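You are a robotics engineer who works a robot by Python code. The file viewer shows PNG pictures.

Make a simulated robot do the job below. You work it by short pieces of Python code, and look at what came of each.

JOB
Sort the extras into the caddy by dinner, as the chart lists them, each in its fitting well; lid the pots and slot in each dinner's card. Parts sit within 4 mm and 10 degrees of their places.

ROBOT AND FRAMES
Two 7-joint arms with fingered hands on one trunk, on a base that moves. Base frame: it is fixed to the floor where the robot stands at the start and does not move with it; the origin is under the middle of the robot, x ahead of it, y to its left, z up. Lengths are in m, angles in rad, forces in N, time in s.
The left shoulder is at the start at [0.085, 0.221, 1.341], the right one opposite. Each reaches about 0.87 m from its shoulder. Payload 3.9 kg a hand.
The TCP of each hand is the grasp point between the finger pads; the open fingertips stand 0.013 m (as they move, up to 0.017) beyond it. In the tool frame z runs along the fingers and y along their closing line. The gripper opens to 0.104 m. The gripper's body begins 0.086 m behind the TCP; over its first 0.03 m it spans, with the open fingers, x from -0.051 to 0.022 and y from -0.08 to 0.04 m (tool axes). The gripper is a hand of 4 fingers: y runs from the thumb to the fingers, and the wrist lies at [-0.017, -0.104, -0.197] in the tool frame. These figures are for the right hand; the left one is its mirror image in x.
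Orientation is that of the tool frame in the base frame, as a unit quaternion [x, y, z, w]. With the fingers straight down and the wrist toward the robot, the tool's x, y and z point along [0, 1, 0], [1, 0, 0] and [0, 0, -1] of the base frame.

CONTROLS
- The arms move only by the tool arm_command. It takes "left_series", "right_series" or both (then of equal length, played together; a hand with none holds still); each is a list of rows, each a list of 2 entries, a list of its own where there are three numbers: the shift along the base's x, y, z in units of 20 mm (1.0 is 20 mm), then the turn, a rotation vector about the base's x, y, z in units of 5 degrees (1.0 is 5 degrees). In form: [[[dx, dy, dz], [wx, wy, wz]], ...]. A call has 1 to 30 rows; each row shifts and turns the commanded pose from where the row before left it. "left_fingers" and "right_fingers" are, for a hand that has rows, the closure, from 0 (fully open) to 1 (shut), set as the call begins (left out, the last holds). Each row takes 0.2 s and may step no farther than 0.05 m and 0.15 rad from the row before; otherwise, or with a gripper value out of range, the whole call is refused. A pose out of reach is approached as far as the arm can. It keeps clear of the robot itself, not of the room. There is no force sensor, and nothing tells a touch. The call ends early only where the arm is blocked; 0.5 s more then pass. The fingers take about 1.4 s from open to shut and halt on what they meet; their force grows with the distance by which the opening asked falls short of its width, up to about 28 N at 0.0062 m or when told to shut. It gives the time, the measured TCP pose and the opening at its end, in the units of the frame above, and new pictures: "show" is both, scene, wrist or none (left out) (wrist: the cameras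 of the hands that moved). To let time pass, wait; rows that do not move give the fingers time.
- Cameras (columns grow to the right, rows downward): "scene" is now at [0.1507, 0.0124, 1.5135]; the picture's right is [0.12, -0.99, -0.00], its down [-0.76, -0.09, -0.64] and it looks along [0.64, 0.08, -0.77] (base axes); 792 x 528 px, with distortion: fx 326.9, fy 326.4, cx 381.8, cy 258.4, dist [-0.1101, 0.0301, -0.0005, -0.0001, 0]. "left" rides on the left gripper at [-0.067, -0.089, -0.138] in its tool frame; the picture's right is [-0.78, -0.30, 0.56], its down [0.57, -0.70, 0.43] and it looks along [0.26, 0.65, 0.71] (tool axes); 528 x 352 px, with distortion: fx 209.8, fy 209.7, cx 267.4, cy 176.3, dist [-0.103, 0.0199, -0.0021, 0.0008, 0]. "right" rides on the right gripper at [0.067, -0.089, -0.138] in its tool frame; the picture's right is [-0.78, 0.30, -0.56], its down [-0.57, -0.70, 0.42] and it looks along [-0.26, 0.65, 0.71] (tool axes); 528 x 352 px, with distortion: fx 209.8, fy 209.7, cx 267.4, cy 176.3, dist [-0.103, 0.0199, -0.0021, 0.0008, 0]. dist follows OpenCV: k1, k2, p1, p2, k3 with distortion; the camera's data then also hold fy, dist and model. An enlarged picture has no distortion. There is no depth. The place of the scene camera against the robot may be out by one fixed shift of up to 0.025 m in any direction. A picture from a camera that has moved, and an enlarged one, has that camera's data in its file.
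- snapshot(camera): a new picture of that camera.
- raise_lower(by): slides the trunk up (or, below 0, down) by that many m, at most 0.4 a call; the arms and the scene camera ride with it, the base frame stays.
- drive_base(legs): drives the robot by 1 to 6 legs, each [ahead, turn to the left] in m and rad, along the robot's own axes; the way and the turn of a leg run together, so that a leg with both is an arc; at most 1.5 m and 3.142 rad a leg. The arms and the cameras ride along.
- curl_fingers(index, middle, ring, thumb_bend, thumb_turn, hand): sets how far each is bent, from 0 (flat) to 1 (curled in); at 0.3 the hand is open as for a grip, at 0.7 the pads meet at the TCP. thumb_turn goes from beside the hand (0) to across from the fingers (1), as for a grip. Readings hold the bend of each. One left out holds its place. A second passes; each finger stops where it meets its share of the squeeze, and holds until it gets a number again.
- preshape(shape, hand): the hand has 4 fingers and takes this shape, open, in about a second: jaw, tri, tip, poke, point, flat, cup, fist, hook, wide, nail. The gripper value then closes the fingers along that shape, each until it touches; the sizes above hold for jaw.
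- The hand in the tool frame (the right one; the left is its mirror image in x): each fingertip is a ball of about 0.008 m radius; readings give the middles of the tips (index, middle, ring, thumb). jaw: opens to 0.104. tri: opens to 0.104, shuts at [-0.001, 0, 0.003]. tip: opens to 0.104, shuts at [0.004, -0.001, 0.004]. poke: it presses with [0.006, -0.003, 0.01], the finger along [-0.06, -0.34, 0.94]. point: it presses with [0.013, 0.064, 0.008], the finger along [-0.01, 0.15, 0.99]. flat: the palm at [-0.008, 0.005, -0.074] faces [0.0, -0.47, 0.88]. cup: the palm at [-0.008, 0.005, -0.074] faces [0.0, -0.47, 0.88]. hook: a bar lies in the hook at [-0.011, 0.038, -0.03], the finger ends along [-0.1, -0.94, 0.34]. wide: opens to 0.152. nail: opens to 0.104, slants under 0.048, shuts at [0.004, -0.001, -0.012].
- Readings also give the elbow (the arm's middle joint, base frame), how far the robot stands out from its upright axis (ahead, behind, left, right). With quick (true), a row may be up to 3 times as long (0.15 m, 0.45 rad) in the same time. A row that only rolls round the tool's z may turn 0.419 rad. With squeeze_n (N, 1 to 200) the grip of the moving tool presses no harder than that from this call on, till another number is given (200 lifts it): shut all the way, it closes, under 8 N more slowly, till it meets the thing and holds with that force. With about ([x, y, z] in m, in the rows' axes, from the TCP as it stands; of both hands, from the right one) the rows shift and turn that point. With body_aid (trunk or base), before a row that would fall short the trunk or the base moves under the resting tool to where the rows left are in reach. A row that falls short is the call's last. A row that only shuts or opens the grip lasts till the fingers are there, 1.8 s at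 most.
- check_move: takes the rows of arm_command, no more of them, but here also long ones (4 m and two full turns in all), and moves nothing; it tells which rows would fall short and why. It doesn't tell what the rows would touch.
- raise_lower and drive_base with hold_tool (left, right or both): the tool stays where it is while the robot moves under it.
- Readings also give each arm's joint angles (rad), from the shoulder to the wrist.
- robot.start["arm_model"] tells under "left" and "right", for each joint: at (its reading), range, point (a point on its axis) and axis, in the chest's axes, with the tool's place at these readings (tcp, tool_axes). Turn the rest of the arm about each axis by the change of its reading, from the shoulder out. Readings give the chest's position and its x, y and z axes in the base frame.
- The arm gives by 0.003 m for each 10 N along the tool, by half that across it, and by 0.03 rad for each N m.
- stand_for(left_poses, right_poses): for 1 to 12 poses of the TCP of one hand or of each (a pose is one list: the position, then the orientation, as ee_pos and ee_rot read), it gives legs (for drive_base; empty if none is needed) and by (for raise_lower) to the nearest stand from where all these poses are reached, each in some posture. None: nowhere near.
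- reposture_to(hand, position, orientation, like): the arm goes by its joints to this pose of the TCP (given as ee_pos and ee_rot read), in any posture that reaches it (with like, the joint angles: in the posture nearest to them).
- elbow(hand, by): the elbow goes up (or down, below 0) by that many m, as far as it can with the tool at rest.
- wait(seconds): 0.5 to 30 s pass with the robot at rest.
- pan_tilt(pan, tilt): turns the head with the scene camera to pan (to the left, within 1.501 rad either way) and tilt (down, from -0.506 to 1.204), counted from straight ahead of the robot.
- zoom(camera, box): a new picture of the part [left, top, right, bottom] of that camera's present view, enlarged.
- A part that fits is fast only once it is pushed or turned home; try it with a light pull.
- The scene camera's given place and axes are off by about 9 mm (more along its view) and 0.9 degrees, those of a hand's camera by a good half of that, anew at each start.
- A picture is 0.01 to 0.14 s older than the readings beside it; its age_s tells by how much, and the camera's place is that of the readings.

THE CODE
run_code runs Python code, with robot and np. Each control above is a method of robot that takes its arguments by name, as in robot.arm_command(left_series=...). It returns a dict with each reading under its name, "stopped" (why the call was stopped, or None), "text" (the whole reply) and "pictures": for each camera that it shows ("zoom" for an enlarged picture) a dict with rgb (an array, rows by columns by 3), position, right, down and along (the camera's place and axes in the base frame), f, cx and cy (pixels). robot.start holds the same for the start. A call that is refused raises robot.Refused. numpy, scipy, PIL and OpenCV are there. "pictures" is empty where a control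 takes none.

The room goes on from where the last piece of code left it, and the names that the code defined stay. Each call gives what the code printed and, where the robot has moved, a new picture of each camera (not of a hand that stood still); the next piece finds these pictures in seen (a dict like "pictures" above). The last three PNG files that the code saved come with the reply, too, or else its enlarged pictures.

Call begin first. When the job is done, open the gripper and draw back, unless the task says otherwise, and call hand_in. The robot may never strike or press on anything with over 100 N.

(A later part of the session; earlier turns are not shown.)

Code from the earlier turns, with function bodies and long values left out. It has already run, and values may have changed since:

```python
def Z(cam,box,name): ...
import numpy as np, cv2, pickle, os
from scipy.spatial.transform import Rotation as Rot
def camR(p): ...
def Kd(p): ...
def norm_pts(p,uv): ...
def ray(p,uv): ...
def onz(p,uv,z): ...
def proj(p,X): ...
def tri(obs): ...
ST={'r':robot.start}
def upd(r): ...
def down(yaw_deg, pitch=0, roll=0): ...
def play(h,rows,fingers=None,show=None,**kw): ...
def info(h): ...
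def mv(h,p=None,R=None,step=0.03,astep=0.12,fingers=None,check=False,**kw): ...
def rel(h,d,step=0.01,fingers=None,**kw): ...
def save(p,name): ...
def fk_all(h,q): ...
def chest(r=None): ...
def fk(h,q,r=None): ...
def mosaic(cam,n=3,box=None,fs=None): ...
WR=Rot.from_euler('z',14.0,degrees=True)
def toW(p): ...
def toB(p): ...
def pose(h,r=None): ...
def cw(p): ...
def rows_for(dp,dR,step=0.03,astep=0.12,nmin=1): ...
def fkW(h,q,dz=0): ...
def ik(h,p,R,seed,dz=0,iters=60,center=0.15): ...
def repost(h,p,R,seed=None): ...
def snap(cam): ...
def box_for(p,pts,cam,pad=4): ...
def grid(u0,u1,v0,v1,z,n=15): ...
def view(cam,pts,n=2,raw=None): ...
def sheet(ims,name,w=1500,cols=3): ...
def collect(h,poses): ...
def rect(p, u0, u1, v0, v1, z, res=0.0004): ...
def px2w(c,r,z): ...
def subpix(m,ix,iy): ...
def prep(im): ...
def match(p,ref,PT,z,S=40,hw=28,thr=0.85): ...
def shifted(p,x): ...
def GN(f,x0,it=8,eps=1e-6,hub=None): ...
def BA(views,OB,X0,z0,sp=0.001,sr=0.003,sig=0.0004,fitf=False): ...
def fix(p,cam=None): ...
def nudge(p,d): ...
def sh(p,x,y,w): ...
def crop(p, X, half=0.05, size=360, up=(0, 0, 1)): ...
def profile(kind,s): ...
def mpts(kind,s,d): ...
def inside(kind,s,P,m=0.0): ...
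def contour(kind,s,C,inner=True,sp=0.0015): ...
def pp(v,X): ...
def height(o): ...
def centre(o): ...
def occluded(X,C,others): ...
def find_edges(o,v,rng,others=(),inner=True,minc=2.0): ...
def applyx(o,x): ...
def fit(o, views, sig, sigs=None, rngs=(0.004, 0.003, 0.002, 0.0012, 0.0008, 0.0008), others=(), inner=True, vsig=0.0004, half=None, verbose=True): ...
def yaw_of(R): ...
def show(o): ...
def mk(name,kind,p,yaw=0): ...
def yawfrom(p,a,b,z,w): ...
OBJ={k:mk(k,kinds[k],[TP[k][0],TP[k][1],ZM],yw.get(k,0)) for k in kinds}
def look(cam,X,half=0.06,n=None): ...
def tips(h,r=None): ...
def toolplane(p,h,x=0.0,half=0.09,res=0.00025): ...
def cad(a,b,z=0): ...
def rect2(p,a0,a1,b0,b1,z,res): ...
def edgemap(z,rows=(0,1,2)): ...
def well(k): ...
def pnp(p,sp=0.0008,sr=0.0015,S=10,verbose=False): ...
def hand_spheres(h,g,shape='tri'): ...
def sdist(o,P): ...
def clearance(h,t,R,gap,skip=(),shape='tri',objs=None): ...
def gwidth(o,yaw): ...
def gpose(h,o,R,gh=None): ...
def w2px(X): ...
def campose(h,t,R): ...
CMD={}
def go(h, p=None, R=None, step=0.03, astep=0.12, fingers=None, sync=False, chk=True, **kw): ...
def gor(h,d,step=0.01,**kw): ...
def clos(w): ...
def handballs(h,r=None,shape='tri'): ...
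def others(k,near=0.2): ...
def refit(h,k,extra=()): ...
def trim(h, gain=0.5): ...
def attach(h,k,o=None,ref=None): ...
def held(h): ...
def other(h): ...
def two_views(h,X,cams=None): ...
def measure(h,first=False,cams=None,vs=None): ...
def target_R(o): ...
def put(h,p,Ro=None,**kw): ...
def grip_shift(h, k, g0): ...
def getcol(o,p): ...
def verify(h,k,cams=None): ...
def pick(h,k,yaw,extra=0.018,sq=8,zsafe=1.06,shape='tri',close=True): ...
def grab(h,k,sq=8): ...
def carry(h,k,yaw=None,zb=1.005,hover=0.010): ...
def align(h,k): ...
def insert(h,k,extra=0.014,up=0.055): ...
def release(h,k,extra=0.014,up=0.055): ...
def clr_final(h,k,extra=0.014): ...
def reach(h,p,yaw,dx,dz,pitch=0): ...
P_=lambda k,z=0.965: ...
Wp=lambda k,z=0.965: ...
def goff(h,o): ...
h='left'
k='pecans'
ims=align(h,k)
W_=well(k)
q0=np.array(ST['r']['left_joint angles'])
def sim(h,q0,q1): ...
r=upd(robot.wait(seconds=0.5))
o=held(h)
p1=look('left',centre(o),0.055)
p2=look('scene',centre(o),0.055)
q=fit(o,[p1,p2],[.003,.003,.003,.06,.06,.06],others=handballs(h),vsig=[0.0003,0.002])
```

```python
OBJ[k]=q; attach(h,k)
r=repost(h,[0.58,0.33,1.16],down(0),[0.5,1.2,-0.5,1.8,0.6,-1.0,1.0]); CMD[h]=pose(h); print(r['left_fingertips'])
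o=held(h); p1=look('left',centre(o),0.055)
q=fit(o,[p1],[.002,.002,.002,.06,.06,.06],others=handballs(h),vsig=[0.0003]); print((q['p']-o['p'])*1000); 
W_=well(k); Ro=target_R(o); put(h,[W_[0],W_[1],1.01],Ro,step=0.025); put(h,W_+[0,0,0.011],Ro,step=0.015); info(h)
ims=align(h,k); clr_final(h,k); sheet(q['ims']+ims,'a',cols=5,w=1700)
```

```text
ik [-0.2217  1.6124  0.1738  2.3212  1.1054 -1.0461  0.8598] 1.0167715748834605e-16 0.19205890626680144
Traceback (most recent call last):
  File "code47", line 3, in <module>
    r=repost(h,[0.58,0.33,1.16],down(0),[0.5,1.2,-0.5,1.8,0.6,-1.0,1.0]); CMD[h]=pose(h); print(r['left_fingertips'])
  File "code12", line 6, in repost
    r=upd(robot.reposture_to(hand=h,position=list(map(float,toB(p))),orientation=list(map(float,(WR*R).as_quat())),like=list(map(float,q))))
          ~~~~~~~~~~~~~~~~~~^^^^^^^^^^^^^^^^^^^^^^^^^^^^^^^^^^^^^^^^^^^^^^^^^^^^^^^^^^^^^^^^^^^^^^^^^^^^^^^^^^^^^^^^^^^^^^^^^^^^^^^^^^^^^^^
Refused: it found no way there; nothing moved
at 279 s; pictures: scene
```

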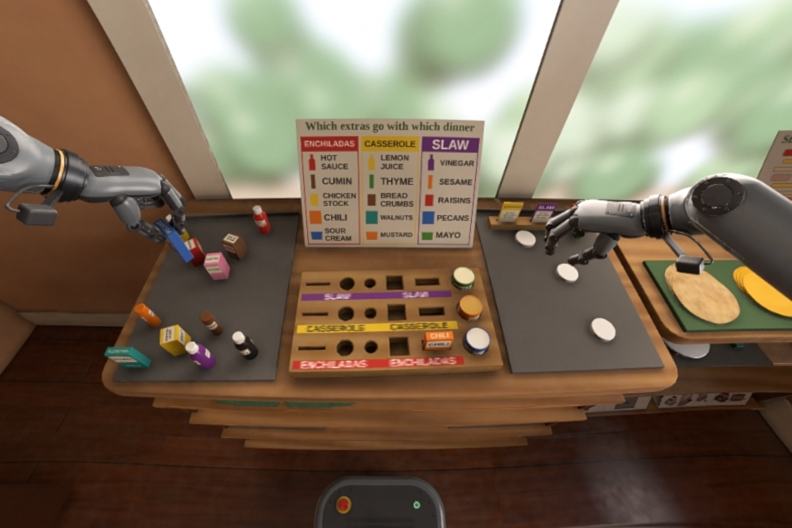

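```python
def repost_q(h,q):
    p,R,_=fkW(h,q); r=upd(robot.reposture_to(hand=h,position=list(map(float,toB(p))),orientation=list(map(float,(WR*Rot.from_matrix(R)).as_quat())),like=list(map(float,q)))); info(h); CMD[h]=pose(h); return r
q0=np.array(ST['r']['left_joint angles']); q1,e,mg=ik(h,[0.58,0.33,1.16],down(0),[0.5,1.2,-0.5,1.8,0.6,-1.0,1.0])
for t in (0.33,0.7,1.0): r=repost_q(h,q0+(q1-q0)*t); print(r['left_fingertips'])
o=held(h); p1=look('left',centre(o),0.055)
q=fit(o,[p1],[.002,.002,.002,.06,.06,.06],others=handballs(h),vsig=[0.0003]); print((q['p']-o['p'])*1000); save(q['ims'][0],'a')
```

```text
left t 280.5 pos [0.6568 0.2492 1.3034] yaw -37.0 z [ 0.5365 -0.3729 -0.757 ] w 0.0092 q [-0.103, 1.67, 0.019, 1.957, -0.346, 0.262, 1.922] elb [0.1395, 0.3541, 1.3667]
[[-0.0083, 0.0136, 0.0035], [0.0113, 0.0137, 0.0034], [0.0308, -0.0056, -0.0637], [0.001, -0.0142, 0.003]]
Traceback (most recent call last):
  File "code48", line 5, in <module>
    for t in (0.33,0.7,1.0): r=repost_q(h,q0+(q1-q0)*t); print(r['left_fingertips'])
                               ~~~~~~~~^^^^^^^^^^^^^^^^
  File "code48", line 3, in repost_q
    p,R,_=fkW(h,q); r=upd(robot.reposture_to(hand=h,position=list(map(float,toB(p))),orientation=list(map(float,(WR*Rot.from_matrix(R)).as_quat())),like=list(map(float,q)))); info(h); CMD[h]=pose(h); return r
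                          ~~~~~~~~~~~~~~~~~~^^^^^^^^^^^^^^^^^^^^^^^^^^^^^^^^^^^^^^^^^^^^^^^^^^^^^^^^^^^^^^^^^^^^^^^^^^^^^^^^^^^^^^^^^^^^^^^^^^^^^^^^^^^^^^^^^^^^^^^^^^^^^^^^
Refused: it found no way there; nothing moved
at 280 s; pictures: scene, left
```

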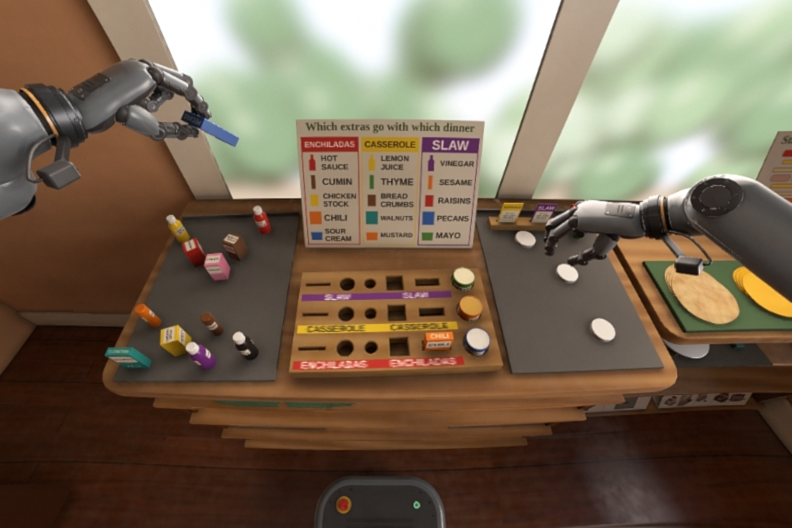

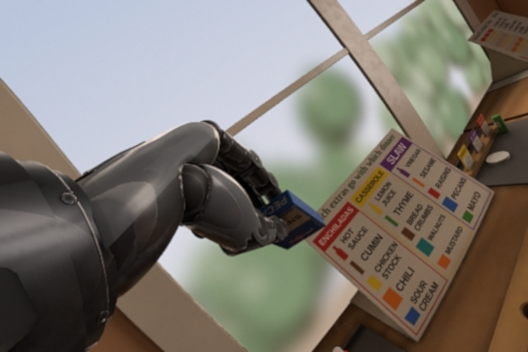

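```python
qa=np.array(ST['r']['left_joint angles'])
cands=[q1,q0+(q1-q0)*0.85,ik(h,[0.60,0.35,1.16],down(-10),[0.3,1.2,-0.3,1.8,0.9,-1.0,0.8])[0],q0+(q1-q0)*0.6,q0+(q1-q0)*0.5]
for c in cands:
    print(c); print(np.round(sim(h,qa,c),3).T[:,::2])
    try: r=repost_q(h,c); print(r['left_fingertips']); break
    except robot.Refused as e: print(e)
```

```text
[-0.2217  1.6124  0.1738  2.3212  1.1054 -1.0461  0.8598]
[[ 0.656  0.68   0.692  0.684  0.647  0.581]
 [ 0.248  0.267  0.299  0.325  0.336  0.33 ]
 [ 1.305  1.332  1.324  1.283  1.223  1.163]
 [40.893 47.09  45.068 35.261 19.482  0.005]]
it found no way there; nothing moved
[-0.1906  1.6242  0.1365  2.2372  0.7755 -0.7509  1.1031]
[[ 0.656  0.676  0.689  0.692  0.682  0.655]
 [ 0.248  0.261  0.284  0.309  0.327  0.336]
 [ 1.305  1.329  1.333  1.315  1.279  1.232]
 [40.893 46.414 47.074 42.791 34.11  21.972]]
it found no way there; nothing moved
[-0.1308  1.5733  0.121   2.1966  1.2626 -0.9883  0.5314]
[[ 0.656  0.687  0.703  0.698  0.663  0.6  ]
 [ 0.248  0.279  0.321  0.354  0.364  0.35 ]
 [ 1.305  1.336  1.327  1.283  1.22   1.16 ]
 [40.893 47.644 45.442 35.014 18.86     nan]]
it found no way there; nothing moved
[-0.1386  1.6438  0.0743  2.0971  0.2256 -0.2588  1.5087]
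[[ 0.656  0.667  0.677  0.685  0.69   0.694]
 [ 0.248  0.253  0.262  0.274  0.286  0.299]
 [ 1.305  1.32   1.33   1.335  1.334  1.328]
 [40.893 44.357 46.61  47.578 47.227 45.574]]
left t 282.0 pos [0.6944 0.3004 1.3273] yaw -8.5 z [ 0.6692 -0.2403 -0.7032] w 0.0092 q [-0.147, 1.651, 0.106, 2.108, 0.321, -0.272, 1.429] elb [0.1341, 0.354, 1.3552]
[[-0.0083, 0.0136, 0.0035], [0.0108, 0.0134, 0.0039], [0.0308, -0.0056, -0.0637], [0.0002, -0.0136, 0.0026]]
at 282 s; pictures: scene, left
```

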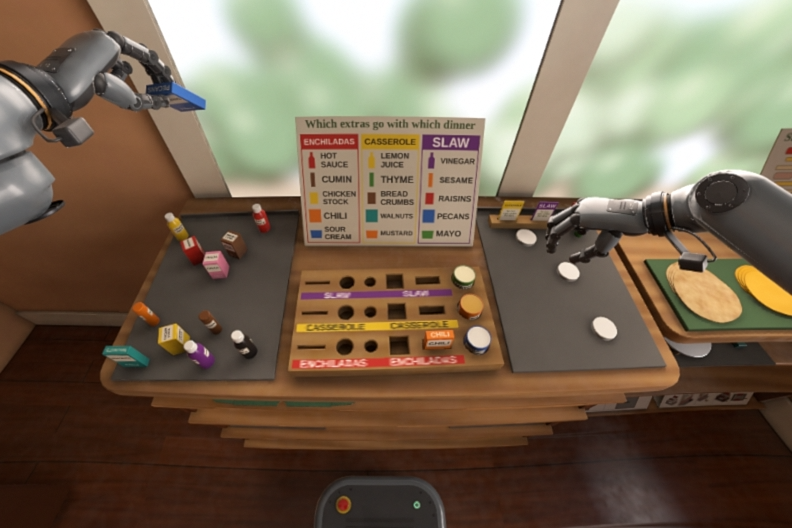

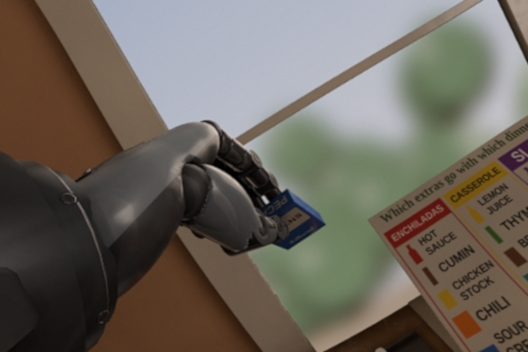

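```python
go(h,[0.60,0.25,1.17],down(0),step=0.02,astep=0.08); info(h); trim(h)
o=held(h); p1=look('left',centre(o),0.055)
q=fit(o,[p1],[.002,.002,.002,.06,.06,.06],others=handballs(h),vsig=[0.0003]); print((q['p']-o['p'])*1000)
assert np.linalg.norm(q['p']-o['p'])<0.006
W_=well(k); Ro=target_R(o); put(h,[W_[0],W_[1],1.01],Ro,step=0.025); put(h,W_+[0,0,0.013],Ro,step=0.015); info(h)
ims=align(h,k); clr_final(h,k); sheet(q['ims']+ims,'a',cols=5,w=1700)
```

```text
go left [0.6  0.25 1.17] err [-1.  -0.1  0.8  0.3 -0.2  0.2] w 0.0095
left t 284.6 pos [0.599  0.2499 1.1708] yaw 0.2 z [ 0.0035  0.0053 -1.    ] w 0.0095 q [-0.511, 2.217, 0.4, 2.318, 1.183, -0.716, 1.307] elb [0.1945, 0.3086, 1.4908]
pecans p [0.598  0.2493 1.1073] yaw 2.9 lean(deg u,v) [2.2 0.5] s [15.7 49.7 66. ] inl [153] sd [0.7 0.4 1.2 4.4 6.2 7.4]
[-1.7796 -1.4111 -2.2369]
Traceback (most recent call last):
  File "code50", line 6, in <module>
    W_=well(k); Ro=target_R(o); put(h,[W_[0],W_[1],1.01],Ro,step=0.025); put(h,W_+[0,0,0.013],Ro,step=0.015); info(h)
                                ~~~^^^^^^^^^^^^^^^^^^^^^^^^^^^^^^^^^^^^
RuntimeError: left hand would fall short: row 7, 8, 9, 10, 11, 12, 13, 14, 15, 16 (row 7: joint 1, 2 at its end (1 is at the shoulder); short by 0.017 m and 0.0 rad; another posture of the arm reaches the last pose; with body_aid the robot looks for a place from which the rows are in reach)
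left fingertips at the last pose, as now bent (base frame): [[0.744, -0.151, 1.067], [0.739, -0.132, 1.067], [0.716, -0.118, 1.135], [0.715, -0.149, 1.068]]
at 285 s; pictures: scene, left, 692_zoom.png
```

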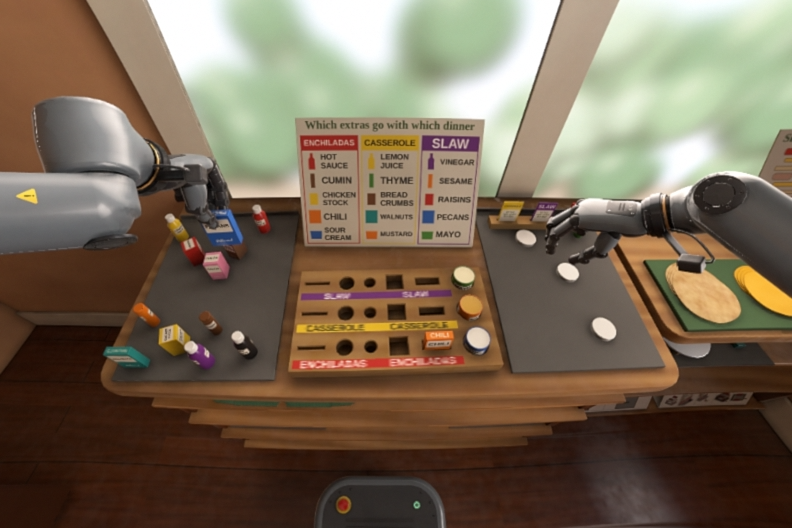

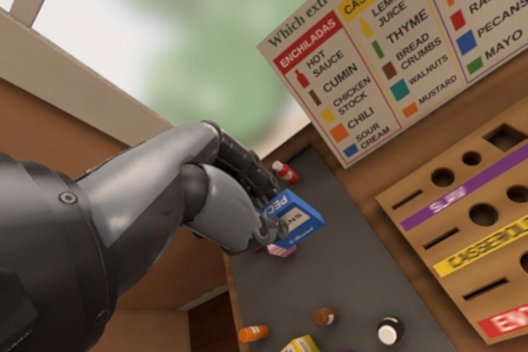

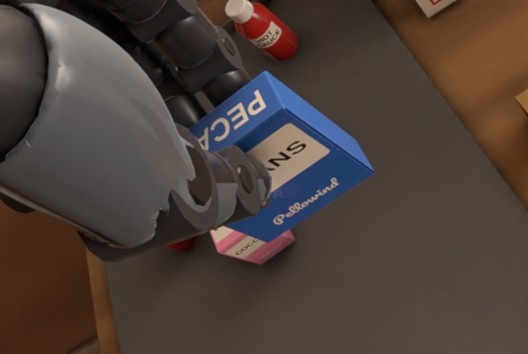

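```python
go(h,[0.60,0.22,1.10],step=0.02)
r=upd(robot.elbow(hand='left',by=-0.22)); info(h); CMD[h]=pose(h)
o=held(h); Ro=target_R(o); put(h,[W_[0],W_[1],1.01],Ro,step=0.025); put(h,W_+[0,0,0.014],Ro,step=0.015); info(h)
ims=align(h,k); clr_final(h,k); sheet(q['ims']+ims,'a',cols=5,w=1700)
```

```text
go left [0.6  0.22 1.1 ] err [-0.6 -0.1  0.7  0.2 -0.1  0. ] w 0.0095
left t 286.9 pos [0.5997 0.22   1.1007] yaw 0.1 z [ 0.0035  0.0053 -1.    ] w 0.0095 q [-1.147, 2.274, 0.829, 2.248, 0.827, -0.74, 1.552] elb [0.2407, 0.3194, 1.4577]
Traceback (most recent call last):
  File "code51", line 4, in <module>
    o=held(h); Ro=target_R(o); put(h,[W_[0],W_[1],1.01],Ro,step=0.025); put(h,W_+[0,0,0.014],Ro,step=0.015); info(h)
                               ~~~^^^^^^^^^^^^^^^^^^^^^^^^^^^^^^^^^^^^
RuntimeError: left hand would fall short: row 4, 5, 6, 7, 8, 9, 10, 11, 12, 13, 14 (row 4: joint 1, 2 at its end (1 is at the shoulder); short by 0.006 m and 0.0 rad; another posture of the arm reaches the last pose; with body_aid the robot looks for a place from which the rows are in reach)
left fingertips at the last pose, as now bent (base frame): [[0.744, -0.15, 1.067], [0.739, -0.131, 1.067], [0.716, -0.117, 1.135], [0.715, -0.148, 1.067]]
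at 287 s; pictures: scene, left
```

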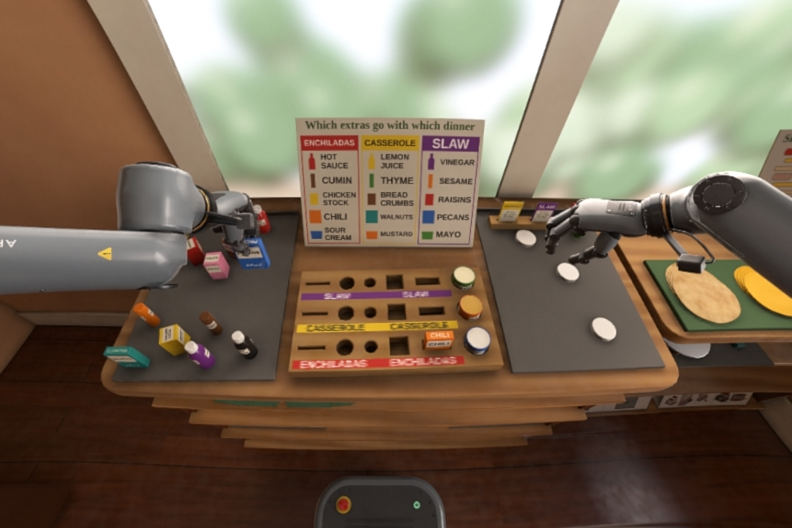

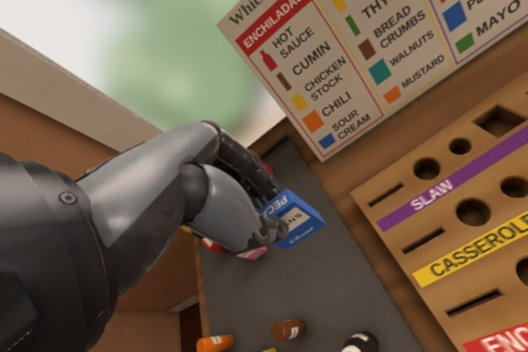

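```python
go(h,[0.60,0.25,1.16],step=0.02); go(h,[0.60,0.40,1.16],step=0.02); info(h)
qa=np.array(ST['r']['left_joint angles'])
q1,e,mg=ik(h,[0.60,0.40,1.16],down(0),[0.2,1.2,-0.2,2.0,1.0,-1.3,0.8],center=0.0); print(q1,e,mg); print(np.round(sim(h,qa,q1),3).T)
```

```text
go left [0.6  0.25 1.16] err [ 0.7  0.2 -1.  -0.2  0.1 -0. ] w 0.0095
 go left [0.6  0.4  1.16] err [ 1.2 -1.  -1.1 -0.3 -0.1 -0. ] w 0.0095
left t 290.4 pos [0.6012 0.399  1.1589] yaw 0.1 z [ 0.0056 -0.0007 -1.    ] w 0.0095 q [-0.773, 1.81, 0.627, 2.115, 1.307, -0.78, 0.707] elb [0.1194, 0.3397, 1.4087]
[-0.1281  1.3631  0.217   2.1494  1.122  -1.1971  0.5499] 4.491035168782343e-16 0.3638490211542531
[[0.602 0.599 0.597 0.595 0.593 0.592 0.592 0.593 0.595 0.597 0.6  ]
 [0.401 0.411 0.419 0.424 0.427 0.428 0.427 0.424 0.418 0.41  0.4  ]
 [1.159 1.162 1.165 1.166 1.167 1.166 1.165 1.164 1.162 1.161 1.16 ]
 [0.326 0.89  1.309 1.539 1.599 1.516 1.319 1.038 0.703 0.346   nan]]
at 290 s; pictures: scene, left
```

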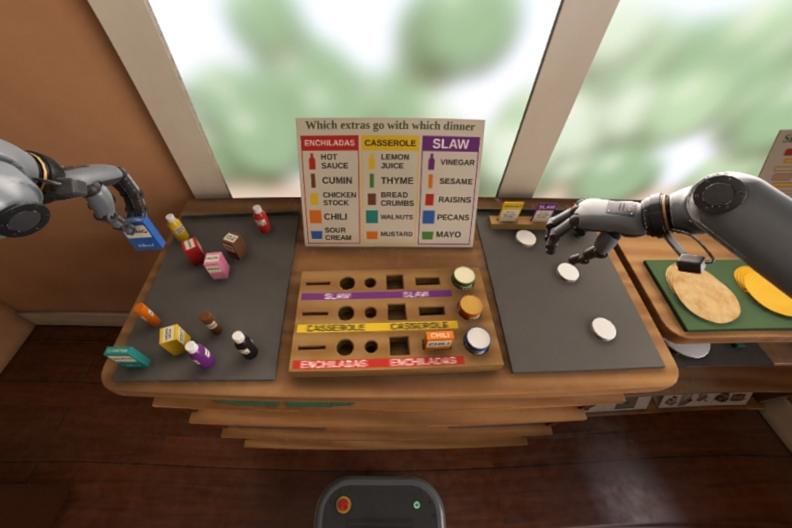

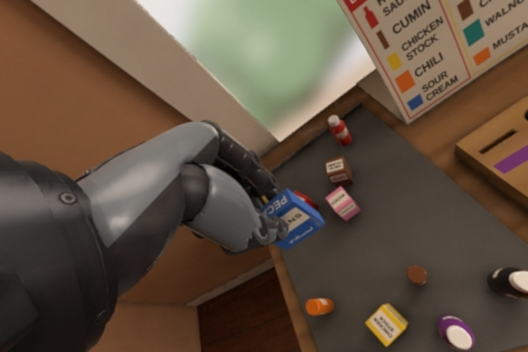

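```python
r=upd(robot.elbow(hand='left',by=-0.17)); info(h); CMD[h]=pose(h)
go(h,[0.60,0.30,1.10],step=0.02); info(h); trim(h)
o=held(h); Ro=target_R(o); put(h,[W_[0],W_[1],1.01],Ro,step=0.025); put(h,W_+[0,0,0.014],Ro,step=0.015); info(h)
ims=align(h,k); clr_final(h,k); sheet(q['ims']+ims,'a',cols=5,w=1700)
```

```text
left t 292.1 pos [0.6012 0.3989 1.1589] yaw 0.1 z [ 0.0016  0.0012 -1.    ] w 0.0095 q [-0.072, 1.246, 0.213, 2.147, 1.056, -1.286, 0.503] elb [0.1344, 0.3394, 1.2461]
 go left [0.6 0.3 1.1] err [-0.3  0.3  0.1  0.1 -0.2 -0.1] w 0.0095
left t 293.7 pos [0.5997 0.3003 1.1001] yaw 0.1 z [ 0.0047  0.0037 -1.    ] w 0.0095 q [0.051, 1.178, -0.154, 2.276, 0.756, -1.274, 0.78] elb [0.1619, 0.3326, 1.2189]
 go left [ 0.628  -0.1176  1.0708] err [0.2 0.3 2.2 0.1 0.1 0.1] w 0.0095
 go left [ 0.628  -0.1176  1.0088] err [ 0.9  1.3 -0.1 -0.1  0.1  0.1] w 0.0095
left t 299.0 pos [ 0.6289 -0.1163  1.0087] yaw -1.3 z [ 0.0083  0.0089 -0.9999] w 0.0095 q [0.852, 0.232, -1.134, 1.597, 0.225, -1.524, 1.34] elb [0.4104, 0.1238, 1.1555]
pnp left 14 [ 0.8 -0.4 -0.5 -0.6 -0.5 -0. ] rms 0.04
pnp right 14 [-0.4 -0.4 -0.9 -1.1  0.1 -0.8] rms 0.04
pecans p [ 0.627  -0.114   0.9467] yaw 1.7 lean(deg u,v) [ 1.2 -0.2] s [15.7 49.7 66. ] inl [167, 181] sd [0.3 0.2 0.4 3.7 3.7 4.4]
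  vs well (mm) [-1.8  2.4 12.7] moved in fit [-1.8  2.4 -1.3]
 go left [ 0.6284 -0.1198  1.0001] err [ 0.8  1.   0.5 -0.2 -0.4  0.2] w 0.0095
pnp left 12 [-0.8  1.7  0.6  0.4  0.7 -1.6] rms 0.06
pnp right 14 [-0.3 -0.4 -1.  -1.   0.2 -1. ] rms 0.04
pecans p [ 0.6292 -0.1164  0.9377] yaw 0.7 lean(deg u,v) [-0.1  0.3] s [15.7 49.7 66. ] inl [163, 179] sd [0.2 0.2 0.4 3.7 3.5 4.3]
  vs well (mm) [0.4 0.1 3.7] moved in fit [ 0.4  0.1 -0.3]
clearance at release (np.float64(0.03811204834782754), 'mayo')
at 300 s; pictures: scene, left, a.png
```

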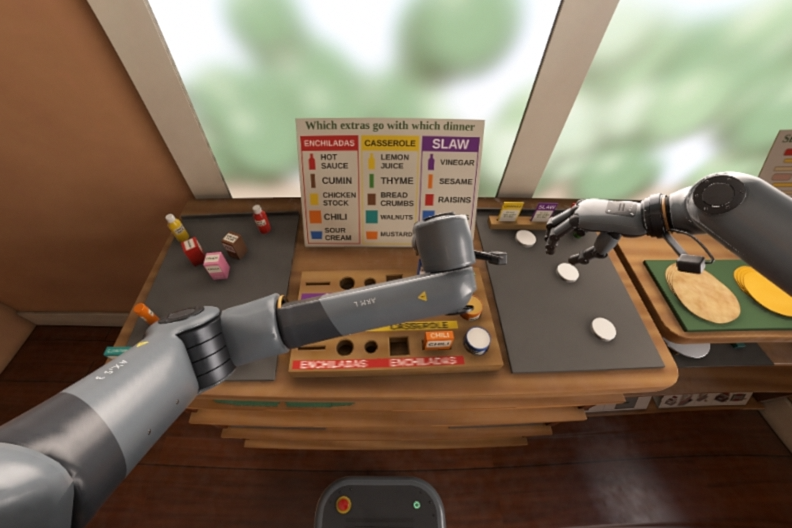

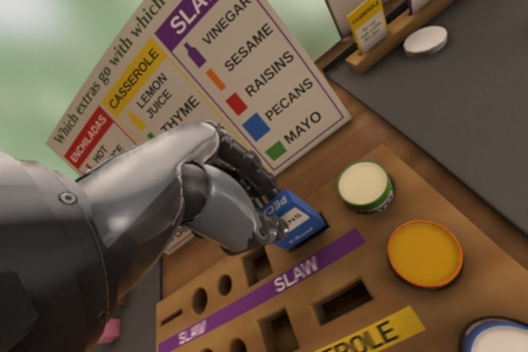

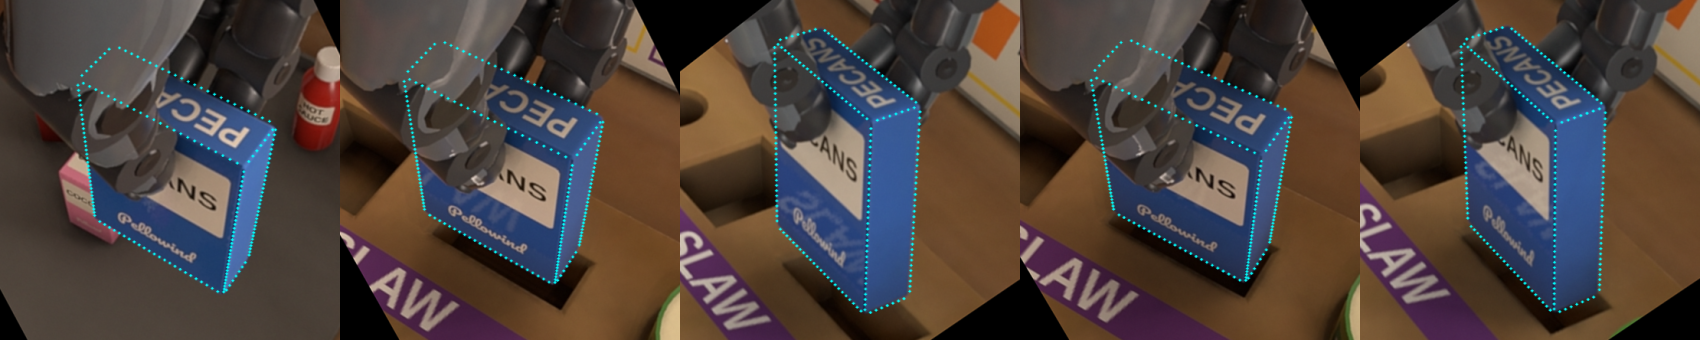

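```python
ims0=insert(h,k); info(h)
def elbow_to(h,z):
    e=ST['r'][h+'_elbow'][2]
    if abs(z-e)>0.02:
        upd(robot.elbow(hand=h,by=float(z-e))); CMD[h]=pose(h); info(h)
go(h,[0.58,0.1,1.07]); elbow_to(h,1.22)
k='walnuts'; q=pick(h,k,1.3,zsafe=1.06); info(h)
carry(h,k,yaw=0,zb=1.008); ims=align(h,k); clr_final(h,k); sheet(ims0+q['ims']+ims,'a',cols=5,w=1700)
```

```text
go left [ 0.6281 -0.1202  0.9984] err [ 1.1  1.8  0.9 -0.1 -0.4  0. ] w 0.0095
 go left [ 0.6281 -0.1202  0.9864] err [-0.3  0.8  1.5 -0.2 -0.3  0. ] w 0.0095
pecans p [ 0.6277 -0.1179  0.9267] yaw 0.7 lean(deg u,v) [-0.1 -0.3] s [15.7 49.7 66. ] inl [93, 107] sd [0.7 0.6 0.8 6.2 7.3 5.4]
  mid check [-1.  -1.4  2.7]
 go left [ 0.6281 -0.1202  0.9724] err [ 1.2  1.8  0.2 -0.1 -0.4  0. ] w 0.0095
 go left [ 0.6281 -0.1202  0.9724] err [ 1.2  1.8  0.6 -0.1 -0.4  0. ] w 0.0296
 go left [ 0.6281 -0.1202  1.0274] err [ 0.6  1.1  0.8 -0.2 -0.3  0. ] w 0.0297
pnp left 14 [-0.2 -0.1  0.5 -1.1  0.2 -0.1] rms 0.06
pnp right 14 [-0.3 -0.4 -0.8 -1.3  0.  -0.7] rms 0.04
pecans p [ 0.6301 -0.1167  0.9092] yaw 0.7 lean(deg u,v) [-0.6 -0.5] s [15.7 49.7 66. ] inl [102, 160] sd [0.3 0.3 0.4 6.4 7.5 4.2]
  PLACED vs well (mm) [  1.3  -0.3 -24.8] top z 0.9752
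left t 305.8 pos [ 0.6288 -0.1191  1.0282] yaw -2.2 z [ 0.034   0.008  -0.9994] w 0.0297 q [0.871, 0.236, -1.124, 1.628, 0.222, -1.545, 1.326] elb [0.4164, 0.1252, 1.1614]
 go left [0.58 0.1  1.07] err [ 1.   0.5  0.1  0.   0.1 -0.1] w 0.0297
left t 308.7 pos [0.5808 0.1008 1.0701] yaw -2.3 z [ 0.03    0.01   -0.9995] w 0.0297 q [0.609, 0.998, -0.939, 2.325, 0.415, -1.47, 1.285] elb [0.2917, 0.3083, 1.2148]
clearance (np.float64(0.033716075486525034), 'sesame')
 go left [0.4542 0.4782 1.06  ] err [-0.3  0.6  0.2  0.4 -0.1 -0.2] w 0.031
 go left [0.4542 0.4782 1.0078] err [ 0.6  1.2  0.5  0.1  0.  -0.1] w 0.031
walnuts p [0.4532 0.4774 0.9068] yaw 1.4 lean(deg u,v) [0. 0.] s [15.7 49.7 66. ] inl [187] sd [0.2 0.2 0.  0.  0.  6.4]
  shift [ 0.3 -1.3  0. ]
 go left [0.4545 0.477  0.9763] err [-0.2 -0.9 -0.3 -0.2  0.   0.3] w 0.031
 go left [0.4545 0.477  0.9643] err [ 0.6  0.3  0.2 -0.2  0.   0.1] w 0.031
 go left [0.4547 0.4771 0.9644] err [ 0.   0.1  0.1 -0.1  0.   0.1] w 0.0105
 go left [0.4547 0.4771 0.9644] err [ 0.   0.1  0.1 -0.1  0.   0.1] w 0.0104
  tips [[-0.0083, 0.0132, 0.0045], [0.0109, 0.0133, 0.0035], [0.0303, -0.0071, -0.0635], [0.0003, -0.014, 0.0027]]
  expected slide [ 2.1  0.1 -0. ]
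left t 317.1 pos [0.4547 0.4772 0.9645] yaw 1.5 z [-0.0003 -0.0028 -1.    ] w 0.0104 q [-0.775, 0.981, 0.305, 2.168, 0.857, -0.766, 0.241] elb [-0.014, 0.26, 1.224]
 go left [0.4547 0.4771 0.9804] err [-0.5  0.4 -0.5 -0.1  0.   0.3] w 0.0104
 go left [0.4547 0.4771 1.0656] err [-0.7 -1.2  1.1 -0.1 -0.1  0.1] w 0.0104
Traceback (most recent call last):
  File "code54", line 9, in <module>
    carry(h,k,yaw=0,zb=1.008); ims=align(h,k); clr_final(h,k); sheet(ims0+q['ims']+ims,'a',cols=5,w=1700)
    ~~~~~^^^^^^^^^^^^^^^^^^^^
RuntimeError: left hand would fall short: row 8, 9, 10, 11, 12, 13, 14, 15, 16, 17, 18, 19, 20, 21, 22, 23, 24, 25 (row 8: the arm would meet the robot's body; short by 0.016 m and 0.0 rad; another posture of the arm reaches the last pose; with body_aid the robot looks for a place from which the rows are in reach)
left fingertips at the last pose, as now bent (base frame): [[0.671, -0.166, 1.062], [0.666, -0.148, 1.062], [0.643, -0.134, 1.13], [0.642, -0.166, 1.063]]
at 319 s; pictures: scene, left, 747_zoom.png, 749_zoom.png, 758_zoom.png
```

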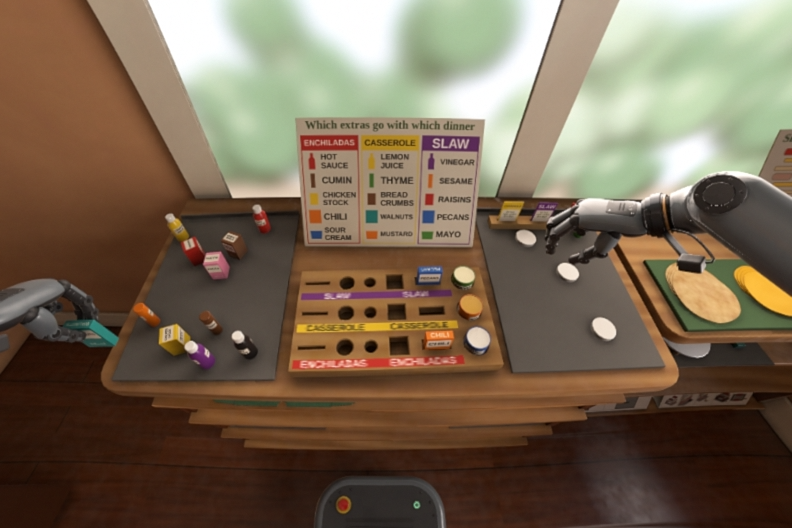

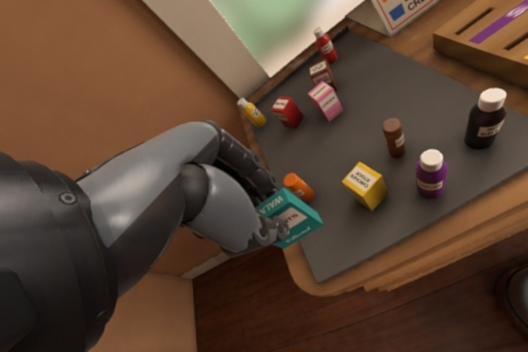

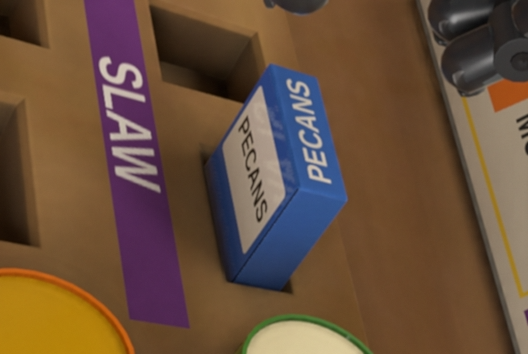

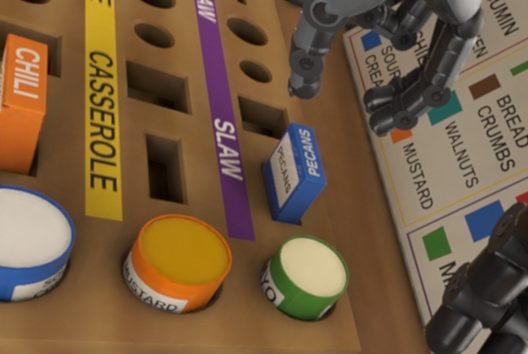

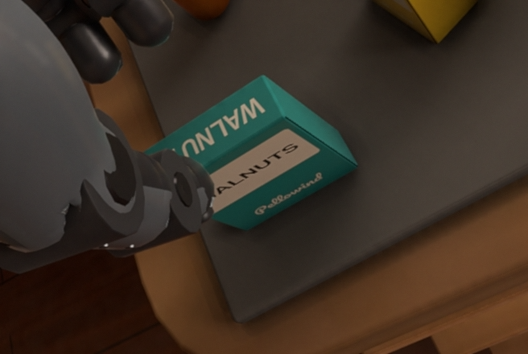

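```python
def carry2(h,k,yaw=None,zb=1.008,hover=0.012,via=(),lift=True):
    if lift: gor(h,[0,0,0.016],step=0.008); o=held(h); gor(h,[0,0,zb-o['p'][2]],step=0.025)
    o=held(h); W_=well(k); cur=np.degrees(np.arctan2(*CMD[h][1].apply([0,1,0])[[1,0]]))
    Ro=o['R'] if yaw is None else Rot.from_euler('z',yaw-cur,degrees=True)*o['R']; Ro=target_R(dict(o,R=Ro))
    for v in via: put(h,[v[0],v[1],zb],Ro,step=0.035,astep=0.12)
    put(h,[W_[0],W_[1],zb],Ro,step=0.03,astep=0.12); put(h,W_+[0,0,hover],Ro,step=0.02); info(h)
carry2(h,k,yaw=0,via=[(0.62,0.40),(0.62,0.15)],lift=False); ims=align(h,k); clr_final(h,k); sheet(ims,'a',cols=4,w=1600)
```

```text
go left [0.6194 0.3996 1.0656] err [ 1.6 -0.3  0.5 -0.1  0.  -0. ] w 0.0104
 go left [0.6194 0.1496 1.0656] err [-0.7 -1.4 -0.5 -0.1 -0.2  0.1] w 0.0104
 go left [ 0.5541 -0.1177  1.0656] err [-1.1 -1.   0.5 -0.2 -0.1  0.1] w 0.0104
 go left [ 0.5541 -0.1177  1.0036] err [ 1.8 -0.4  0.9 -0.2 -0.1  0.1] w 0.0105
left t 327.1 pos [ 0.5559 -0.1181  1.0045] yaw 0.8 z [ 0.0009 -0.0044 -1.    ] w 0.0105 q [0.766, 0.253, -1.225, 1.798, 0.152, -1.667, 1.478] elb [0.3923, 0.1303, 1.1357]
pnp left 27 [-0.9  1.   0.3  0.5  2.7 -0.1] rms 0.06
pnp right 19 [-0.2 -0.  -1.5 -0.6 -0.3 -1. ] rms 0.06
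walnuts p [ 0.5533 -0.1158  0.9453] yaw 3.0 lean(deg u,v) [ 0.6 -0.5] s [15.7 49.7 66. ] inl [170, 161] sd [0.2 0.2 0.3 3.9 2.9 4.1]
  vs well (mm) [-1.5  1.6 11.3] moved in fit [-1.5  1.6 -0.7]
 go left [ 0.5549 -0.1188  0.9963] err [ 0.5 -0.5  1.2 -0.1  0.1  0.1] w 0.0104
pnp left 27 [-0.3 -0.6 -1.1 -0.2  1.9  0.4] rms 0.06
pnp right 18 [-0.1 -0.1 -1.4 -0.7  0.  -0.7] rms 0.05
walnuts p [ 0.5538 -0.1176  0.9382] yaw 0.7 lean(deg u,v) [0.4 0.1] s [15.7 49.7 66. ] inl [172, 160] sd [0.2 0.2 0.3 3.5 2.7 3.8]
  vs well (mm) [-1.  -0.3  4.2] moved in fit [-1.  -0.3  0.2]
clearance at release (np.float64(0.020528046604066954), 'pecans')
at 328 s; pictures: scene, left, a.png
```

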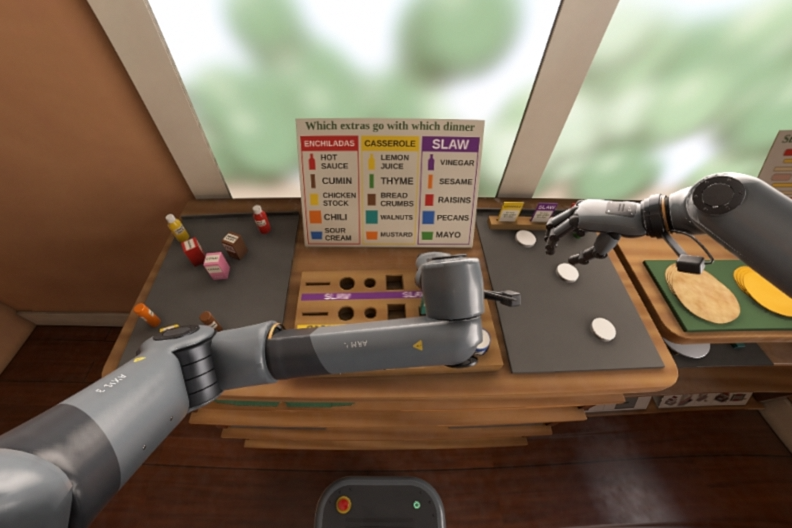

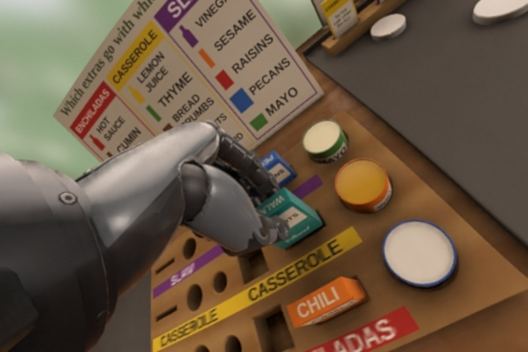

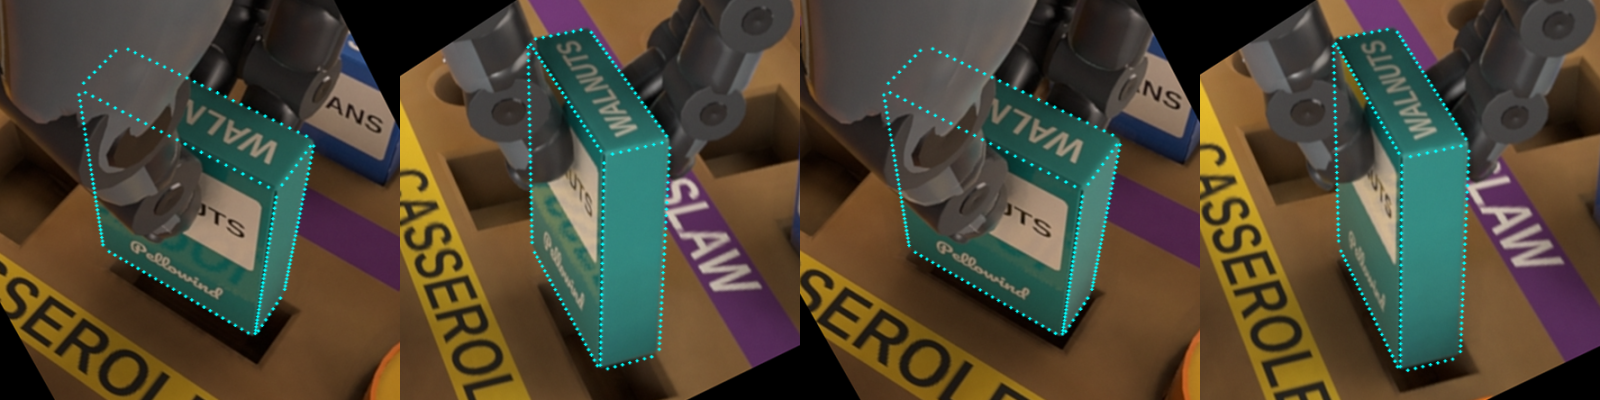

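```python
ims0=insert(h,k)
go(h,[*CMD[h][0][:2],1.06]); go(h,[0.60,0.15,1.07],down(0)); elbow_to(h,1.21)
k='raisins'; o=OBJ[k]; y=yaw_of(o['R'])-90; g=gpose(h,o,down(y))
print(mv(h,[g[0],g[1],1.06],down(y),check=True))
q=pick(h,k,y,zsafe=1.06); info(h)
carry2(h,k,yaw=0,via=[(0.66,0.25)]); ims=align(h,k); clr_final(h,k); sheet(ims0+q['ims']+ims,'a',cols=5,w=1700)
```

```text
go left [ 0.5555 -0.1186  0.9941] err [-1.   1.7  0.7 -0.2  0.1  0.1] w 0.0104
 go left [ 0.5555 -0.1186  0.9821] err [-0.2 -0.  -0.3 -0.3  0.1  0.1] w 0.0104
walnuts p [ 0.5548 -0.1163  0.925 ] yaw -0.3 lean(deg u,v) [-0.1  0.2] s [15.7 49.7 66. ] inl [112, 136] sd [0.5 0.6 0.7 5.8 5.  4.6]
  mid check [-0.  1.  1.]
 go left [ 0.5555 -0.1186  0.9681] err [-0.4 -0.3 -1.2 -0.3  0.1  0.1] w 0.0104
 go left [ 0.5555 -0.1186  0.9681] err [-0.4 -0.2 -1.  -0.3  0.1  0.1] w 0.0301
 go left [ 0.5555 -0.1186  1.0231] err [ 1.4  0.1 -0.2 -0.3  0.1  0.1] w 0.0308
pnp left 29 [ 1.4  0.6  0.8  1.1 -0.3 -0.5] rms 0.05
pnp right 22 [-0.3 -0.2 -1.6 -0.3 -0.2 -0.8] rms 0.06
walnuts p [ 0.5553 -0.1164  0.909 ] yaw -1.3 lean(deg u,v) [-0.5 -0.3] s [15.7 49.7 66. ] inl [104, 149] sd [0.2 0.3 0.4 6.6 6.3 3.8]
  PLACED vs well (mm) [  0.5   0.9 -25. ] top z 0.9750
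 go left [ 0.5562 -0.1186  1.06  ] err [-1.  -1.1  0.6 -0.2  0.   0.1] w 0.0308
 go left [0.6  0.15 1.07] err [-0.7 -0.8 -0.3  0.1 -0.1 -0.2] w 0.0308
left t 337.8 pos [0.5998 0.149  1.0699] yaw -0.2 z [ 0.0032  0.0025 -1.    ] w 0.0308 q [0.513, 1.072, -0.785, 2.293, 0.51, -1.407, 1.19] elb [0.2627, 0.3236, 1.216]
every row is in reach
left fingertips at the last pose, as now bent (base frame): [[0.694, 0.387, 1.057], [0.708, 0.402, 1.057], [0.699, 0.437, 1.115], [0.665, 0.428, 1.058]]
clearance (np.float64(0.024240903472314865), 'bread')
 go left [0.7197 0.431  1.06  ] err [-1.6 -0.2  1.5 -0.2  0.1  0. ] w 0.0513
 go left [0.7197 0.431  0.9998] err [0.1 0.5 0.2 0.2 0.3 0.2] w 0.0513
raisins p [0.7181 0.431  0.9068] yaw 32.5 lean(deg u,v) [0. 0.] s [33.7 33.7 58. ] inl [179] sd [0.2 0.1 0.  0.  0.  5.4]
  shift [-1.4 -1.3  0. ]
 go left [0.7184 0.4297 0.9683] err [ 0.1  0.8 -0.2  0.1  0.4 -0.1] w 0.0513
 go left [0.7184 0.4297 0.9563] err [-0.4  0.8  0.4  0.1 -0.2 -0.2] w 0.0513
 go left [0.7182 0.4299 0.9564] err [-0.3  0.8  0.2  0.2 -0.1 -0.1] w 0.0289
 go left [0.7182 0.4299 0.9564] err [-0.2  0.7  0.2  0.1 -0.3 -0.1] w 0.0288
  tips [[-0.009, 0.0215, 0.0037], [0.0117, 0.0218, 0.0045], [0.0298, -0.0068, -0.0635], [-0.0001, -0.0245, 0.0032]]
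  expected slide [ 0.1 -0.2 -0. ]
left t 345.9 pos [0.718  0.4306 0.9566] yaw -57.7 z [ 0.0056  0.0029 -1.    ] w 0.0288 q [0.771, 0.922, -0.545, 0.784, 1.73, -1.225, -1.283] elb [0.3361, 0.2996, 1.239]
 go left [0.7182 0.4299 0.9724] err [ 0.5 -0.4 -0.5  0.2 -0.1 -0.1] w 0.0288
 go left [0.7182 0.4299 1.0576] err [ 1.  -0.9  2.3  0.2 -0.2 -0.1] w 0.0288
 go left [0.6608 0.2495 1.0576] err [ 1.  -1.4  0.4  0.3  0.1  0.2] w 0.0285
 go left [ 0.6287 -0.045   1.0576] err [ 0.6 -0.5 -0.2  0.2 -0.2  0.2] w 0.0293
 go left [ 0.6287 -0.045   0.9956] err [-0.6 -1.5 -0.4  0.2 -0.   0.2] w 0.0293
left t 353.9 pos [ 0.6281 -0.0464  0.9952] yaw 0.8 z [ 0.0007  0.0056 -1.    ] w 0.0293 q [0.819, 0.468, -1.176, 1.775, 0.284, -1.478, 1.407] elb [0.3933, 0.1914, 1.1667]
pnp left 14 [-1.  -0.1 -0.   0.1  0.7  0.8] rms 0.05
pnp right 21 [-0.3 -0.3 -1.  -1.1  0.1 -1. ] rms 0.03
raisins p [ 0.6272 -0.0441  0.9466] yaw 92.8 lean(deg u,v) [-0.7  0.8] s [33.7 33.7 58. ] inl [130, 156] sd [0.2 0.3 0.3 5.  4.1 5.2]
  vs well (mm) [-0.7  0.4 12.6] moved in fit [-0.7  0.4  0.6]
 go left [ 0.63   -0.0462  0.987 ] err [-0.1 -0.6 -0.2  0.2 -0.1 -0.1] w 0.0288
pnp left 14 [-0.6 -0.1  0.4 -0.6  0.3  4.4] rms 0.05
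pnp right 21 [-0.2 -0.3 -1.  -1.3  0.1 -1.1] rms 0.03
raisins p [ 0.6279 -0.0447  0.9378] yaw 89.8 lean(deg u,v) [0.2 0.8] s [33.7 33.7 58. ] inl [154, 156] sd [0.2 0.2 0.3 4.  4.1 4.8]
  vs well (mm) [-0.  -0.1  3.8] moved in fit [-0.  -0.1 -0.2]
clearance at release (np.float64(0.035192882840067746), 'pecans')
at 355 s; pictures: scene, left, a.png
```

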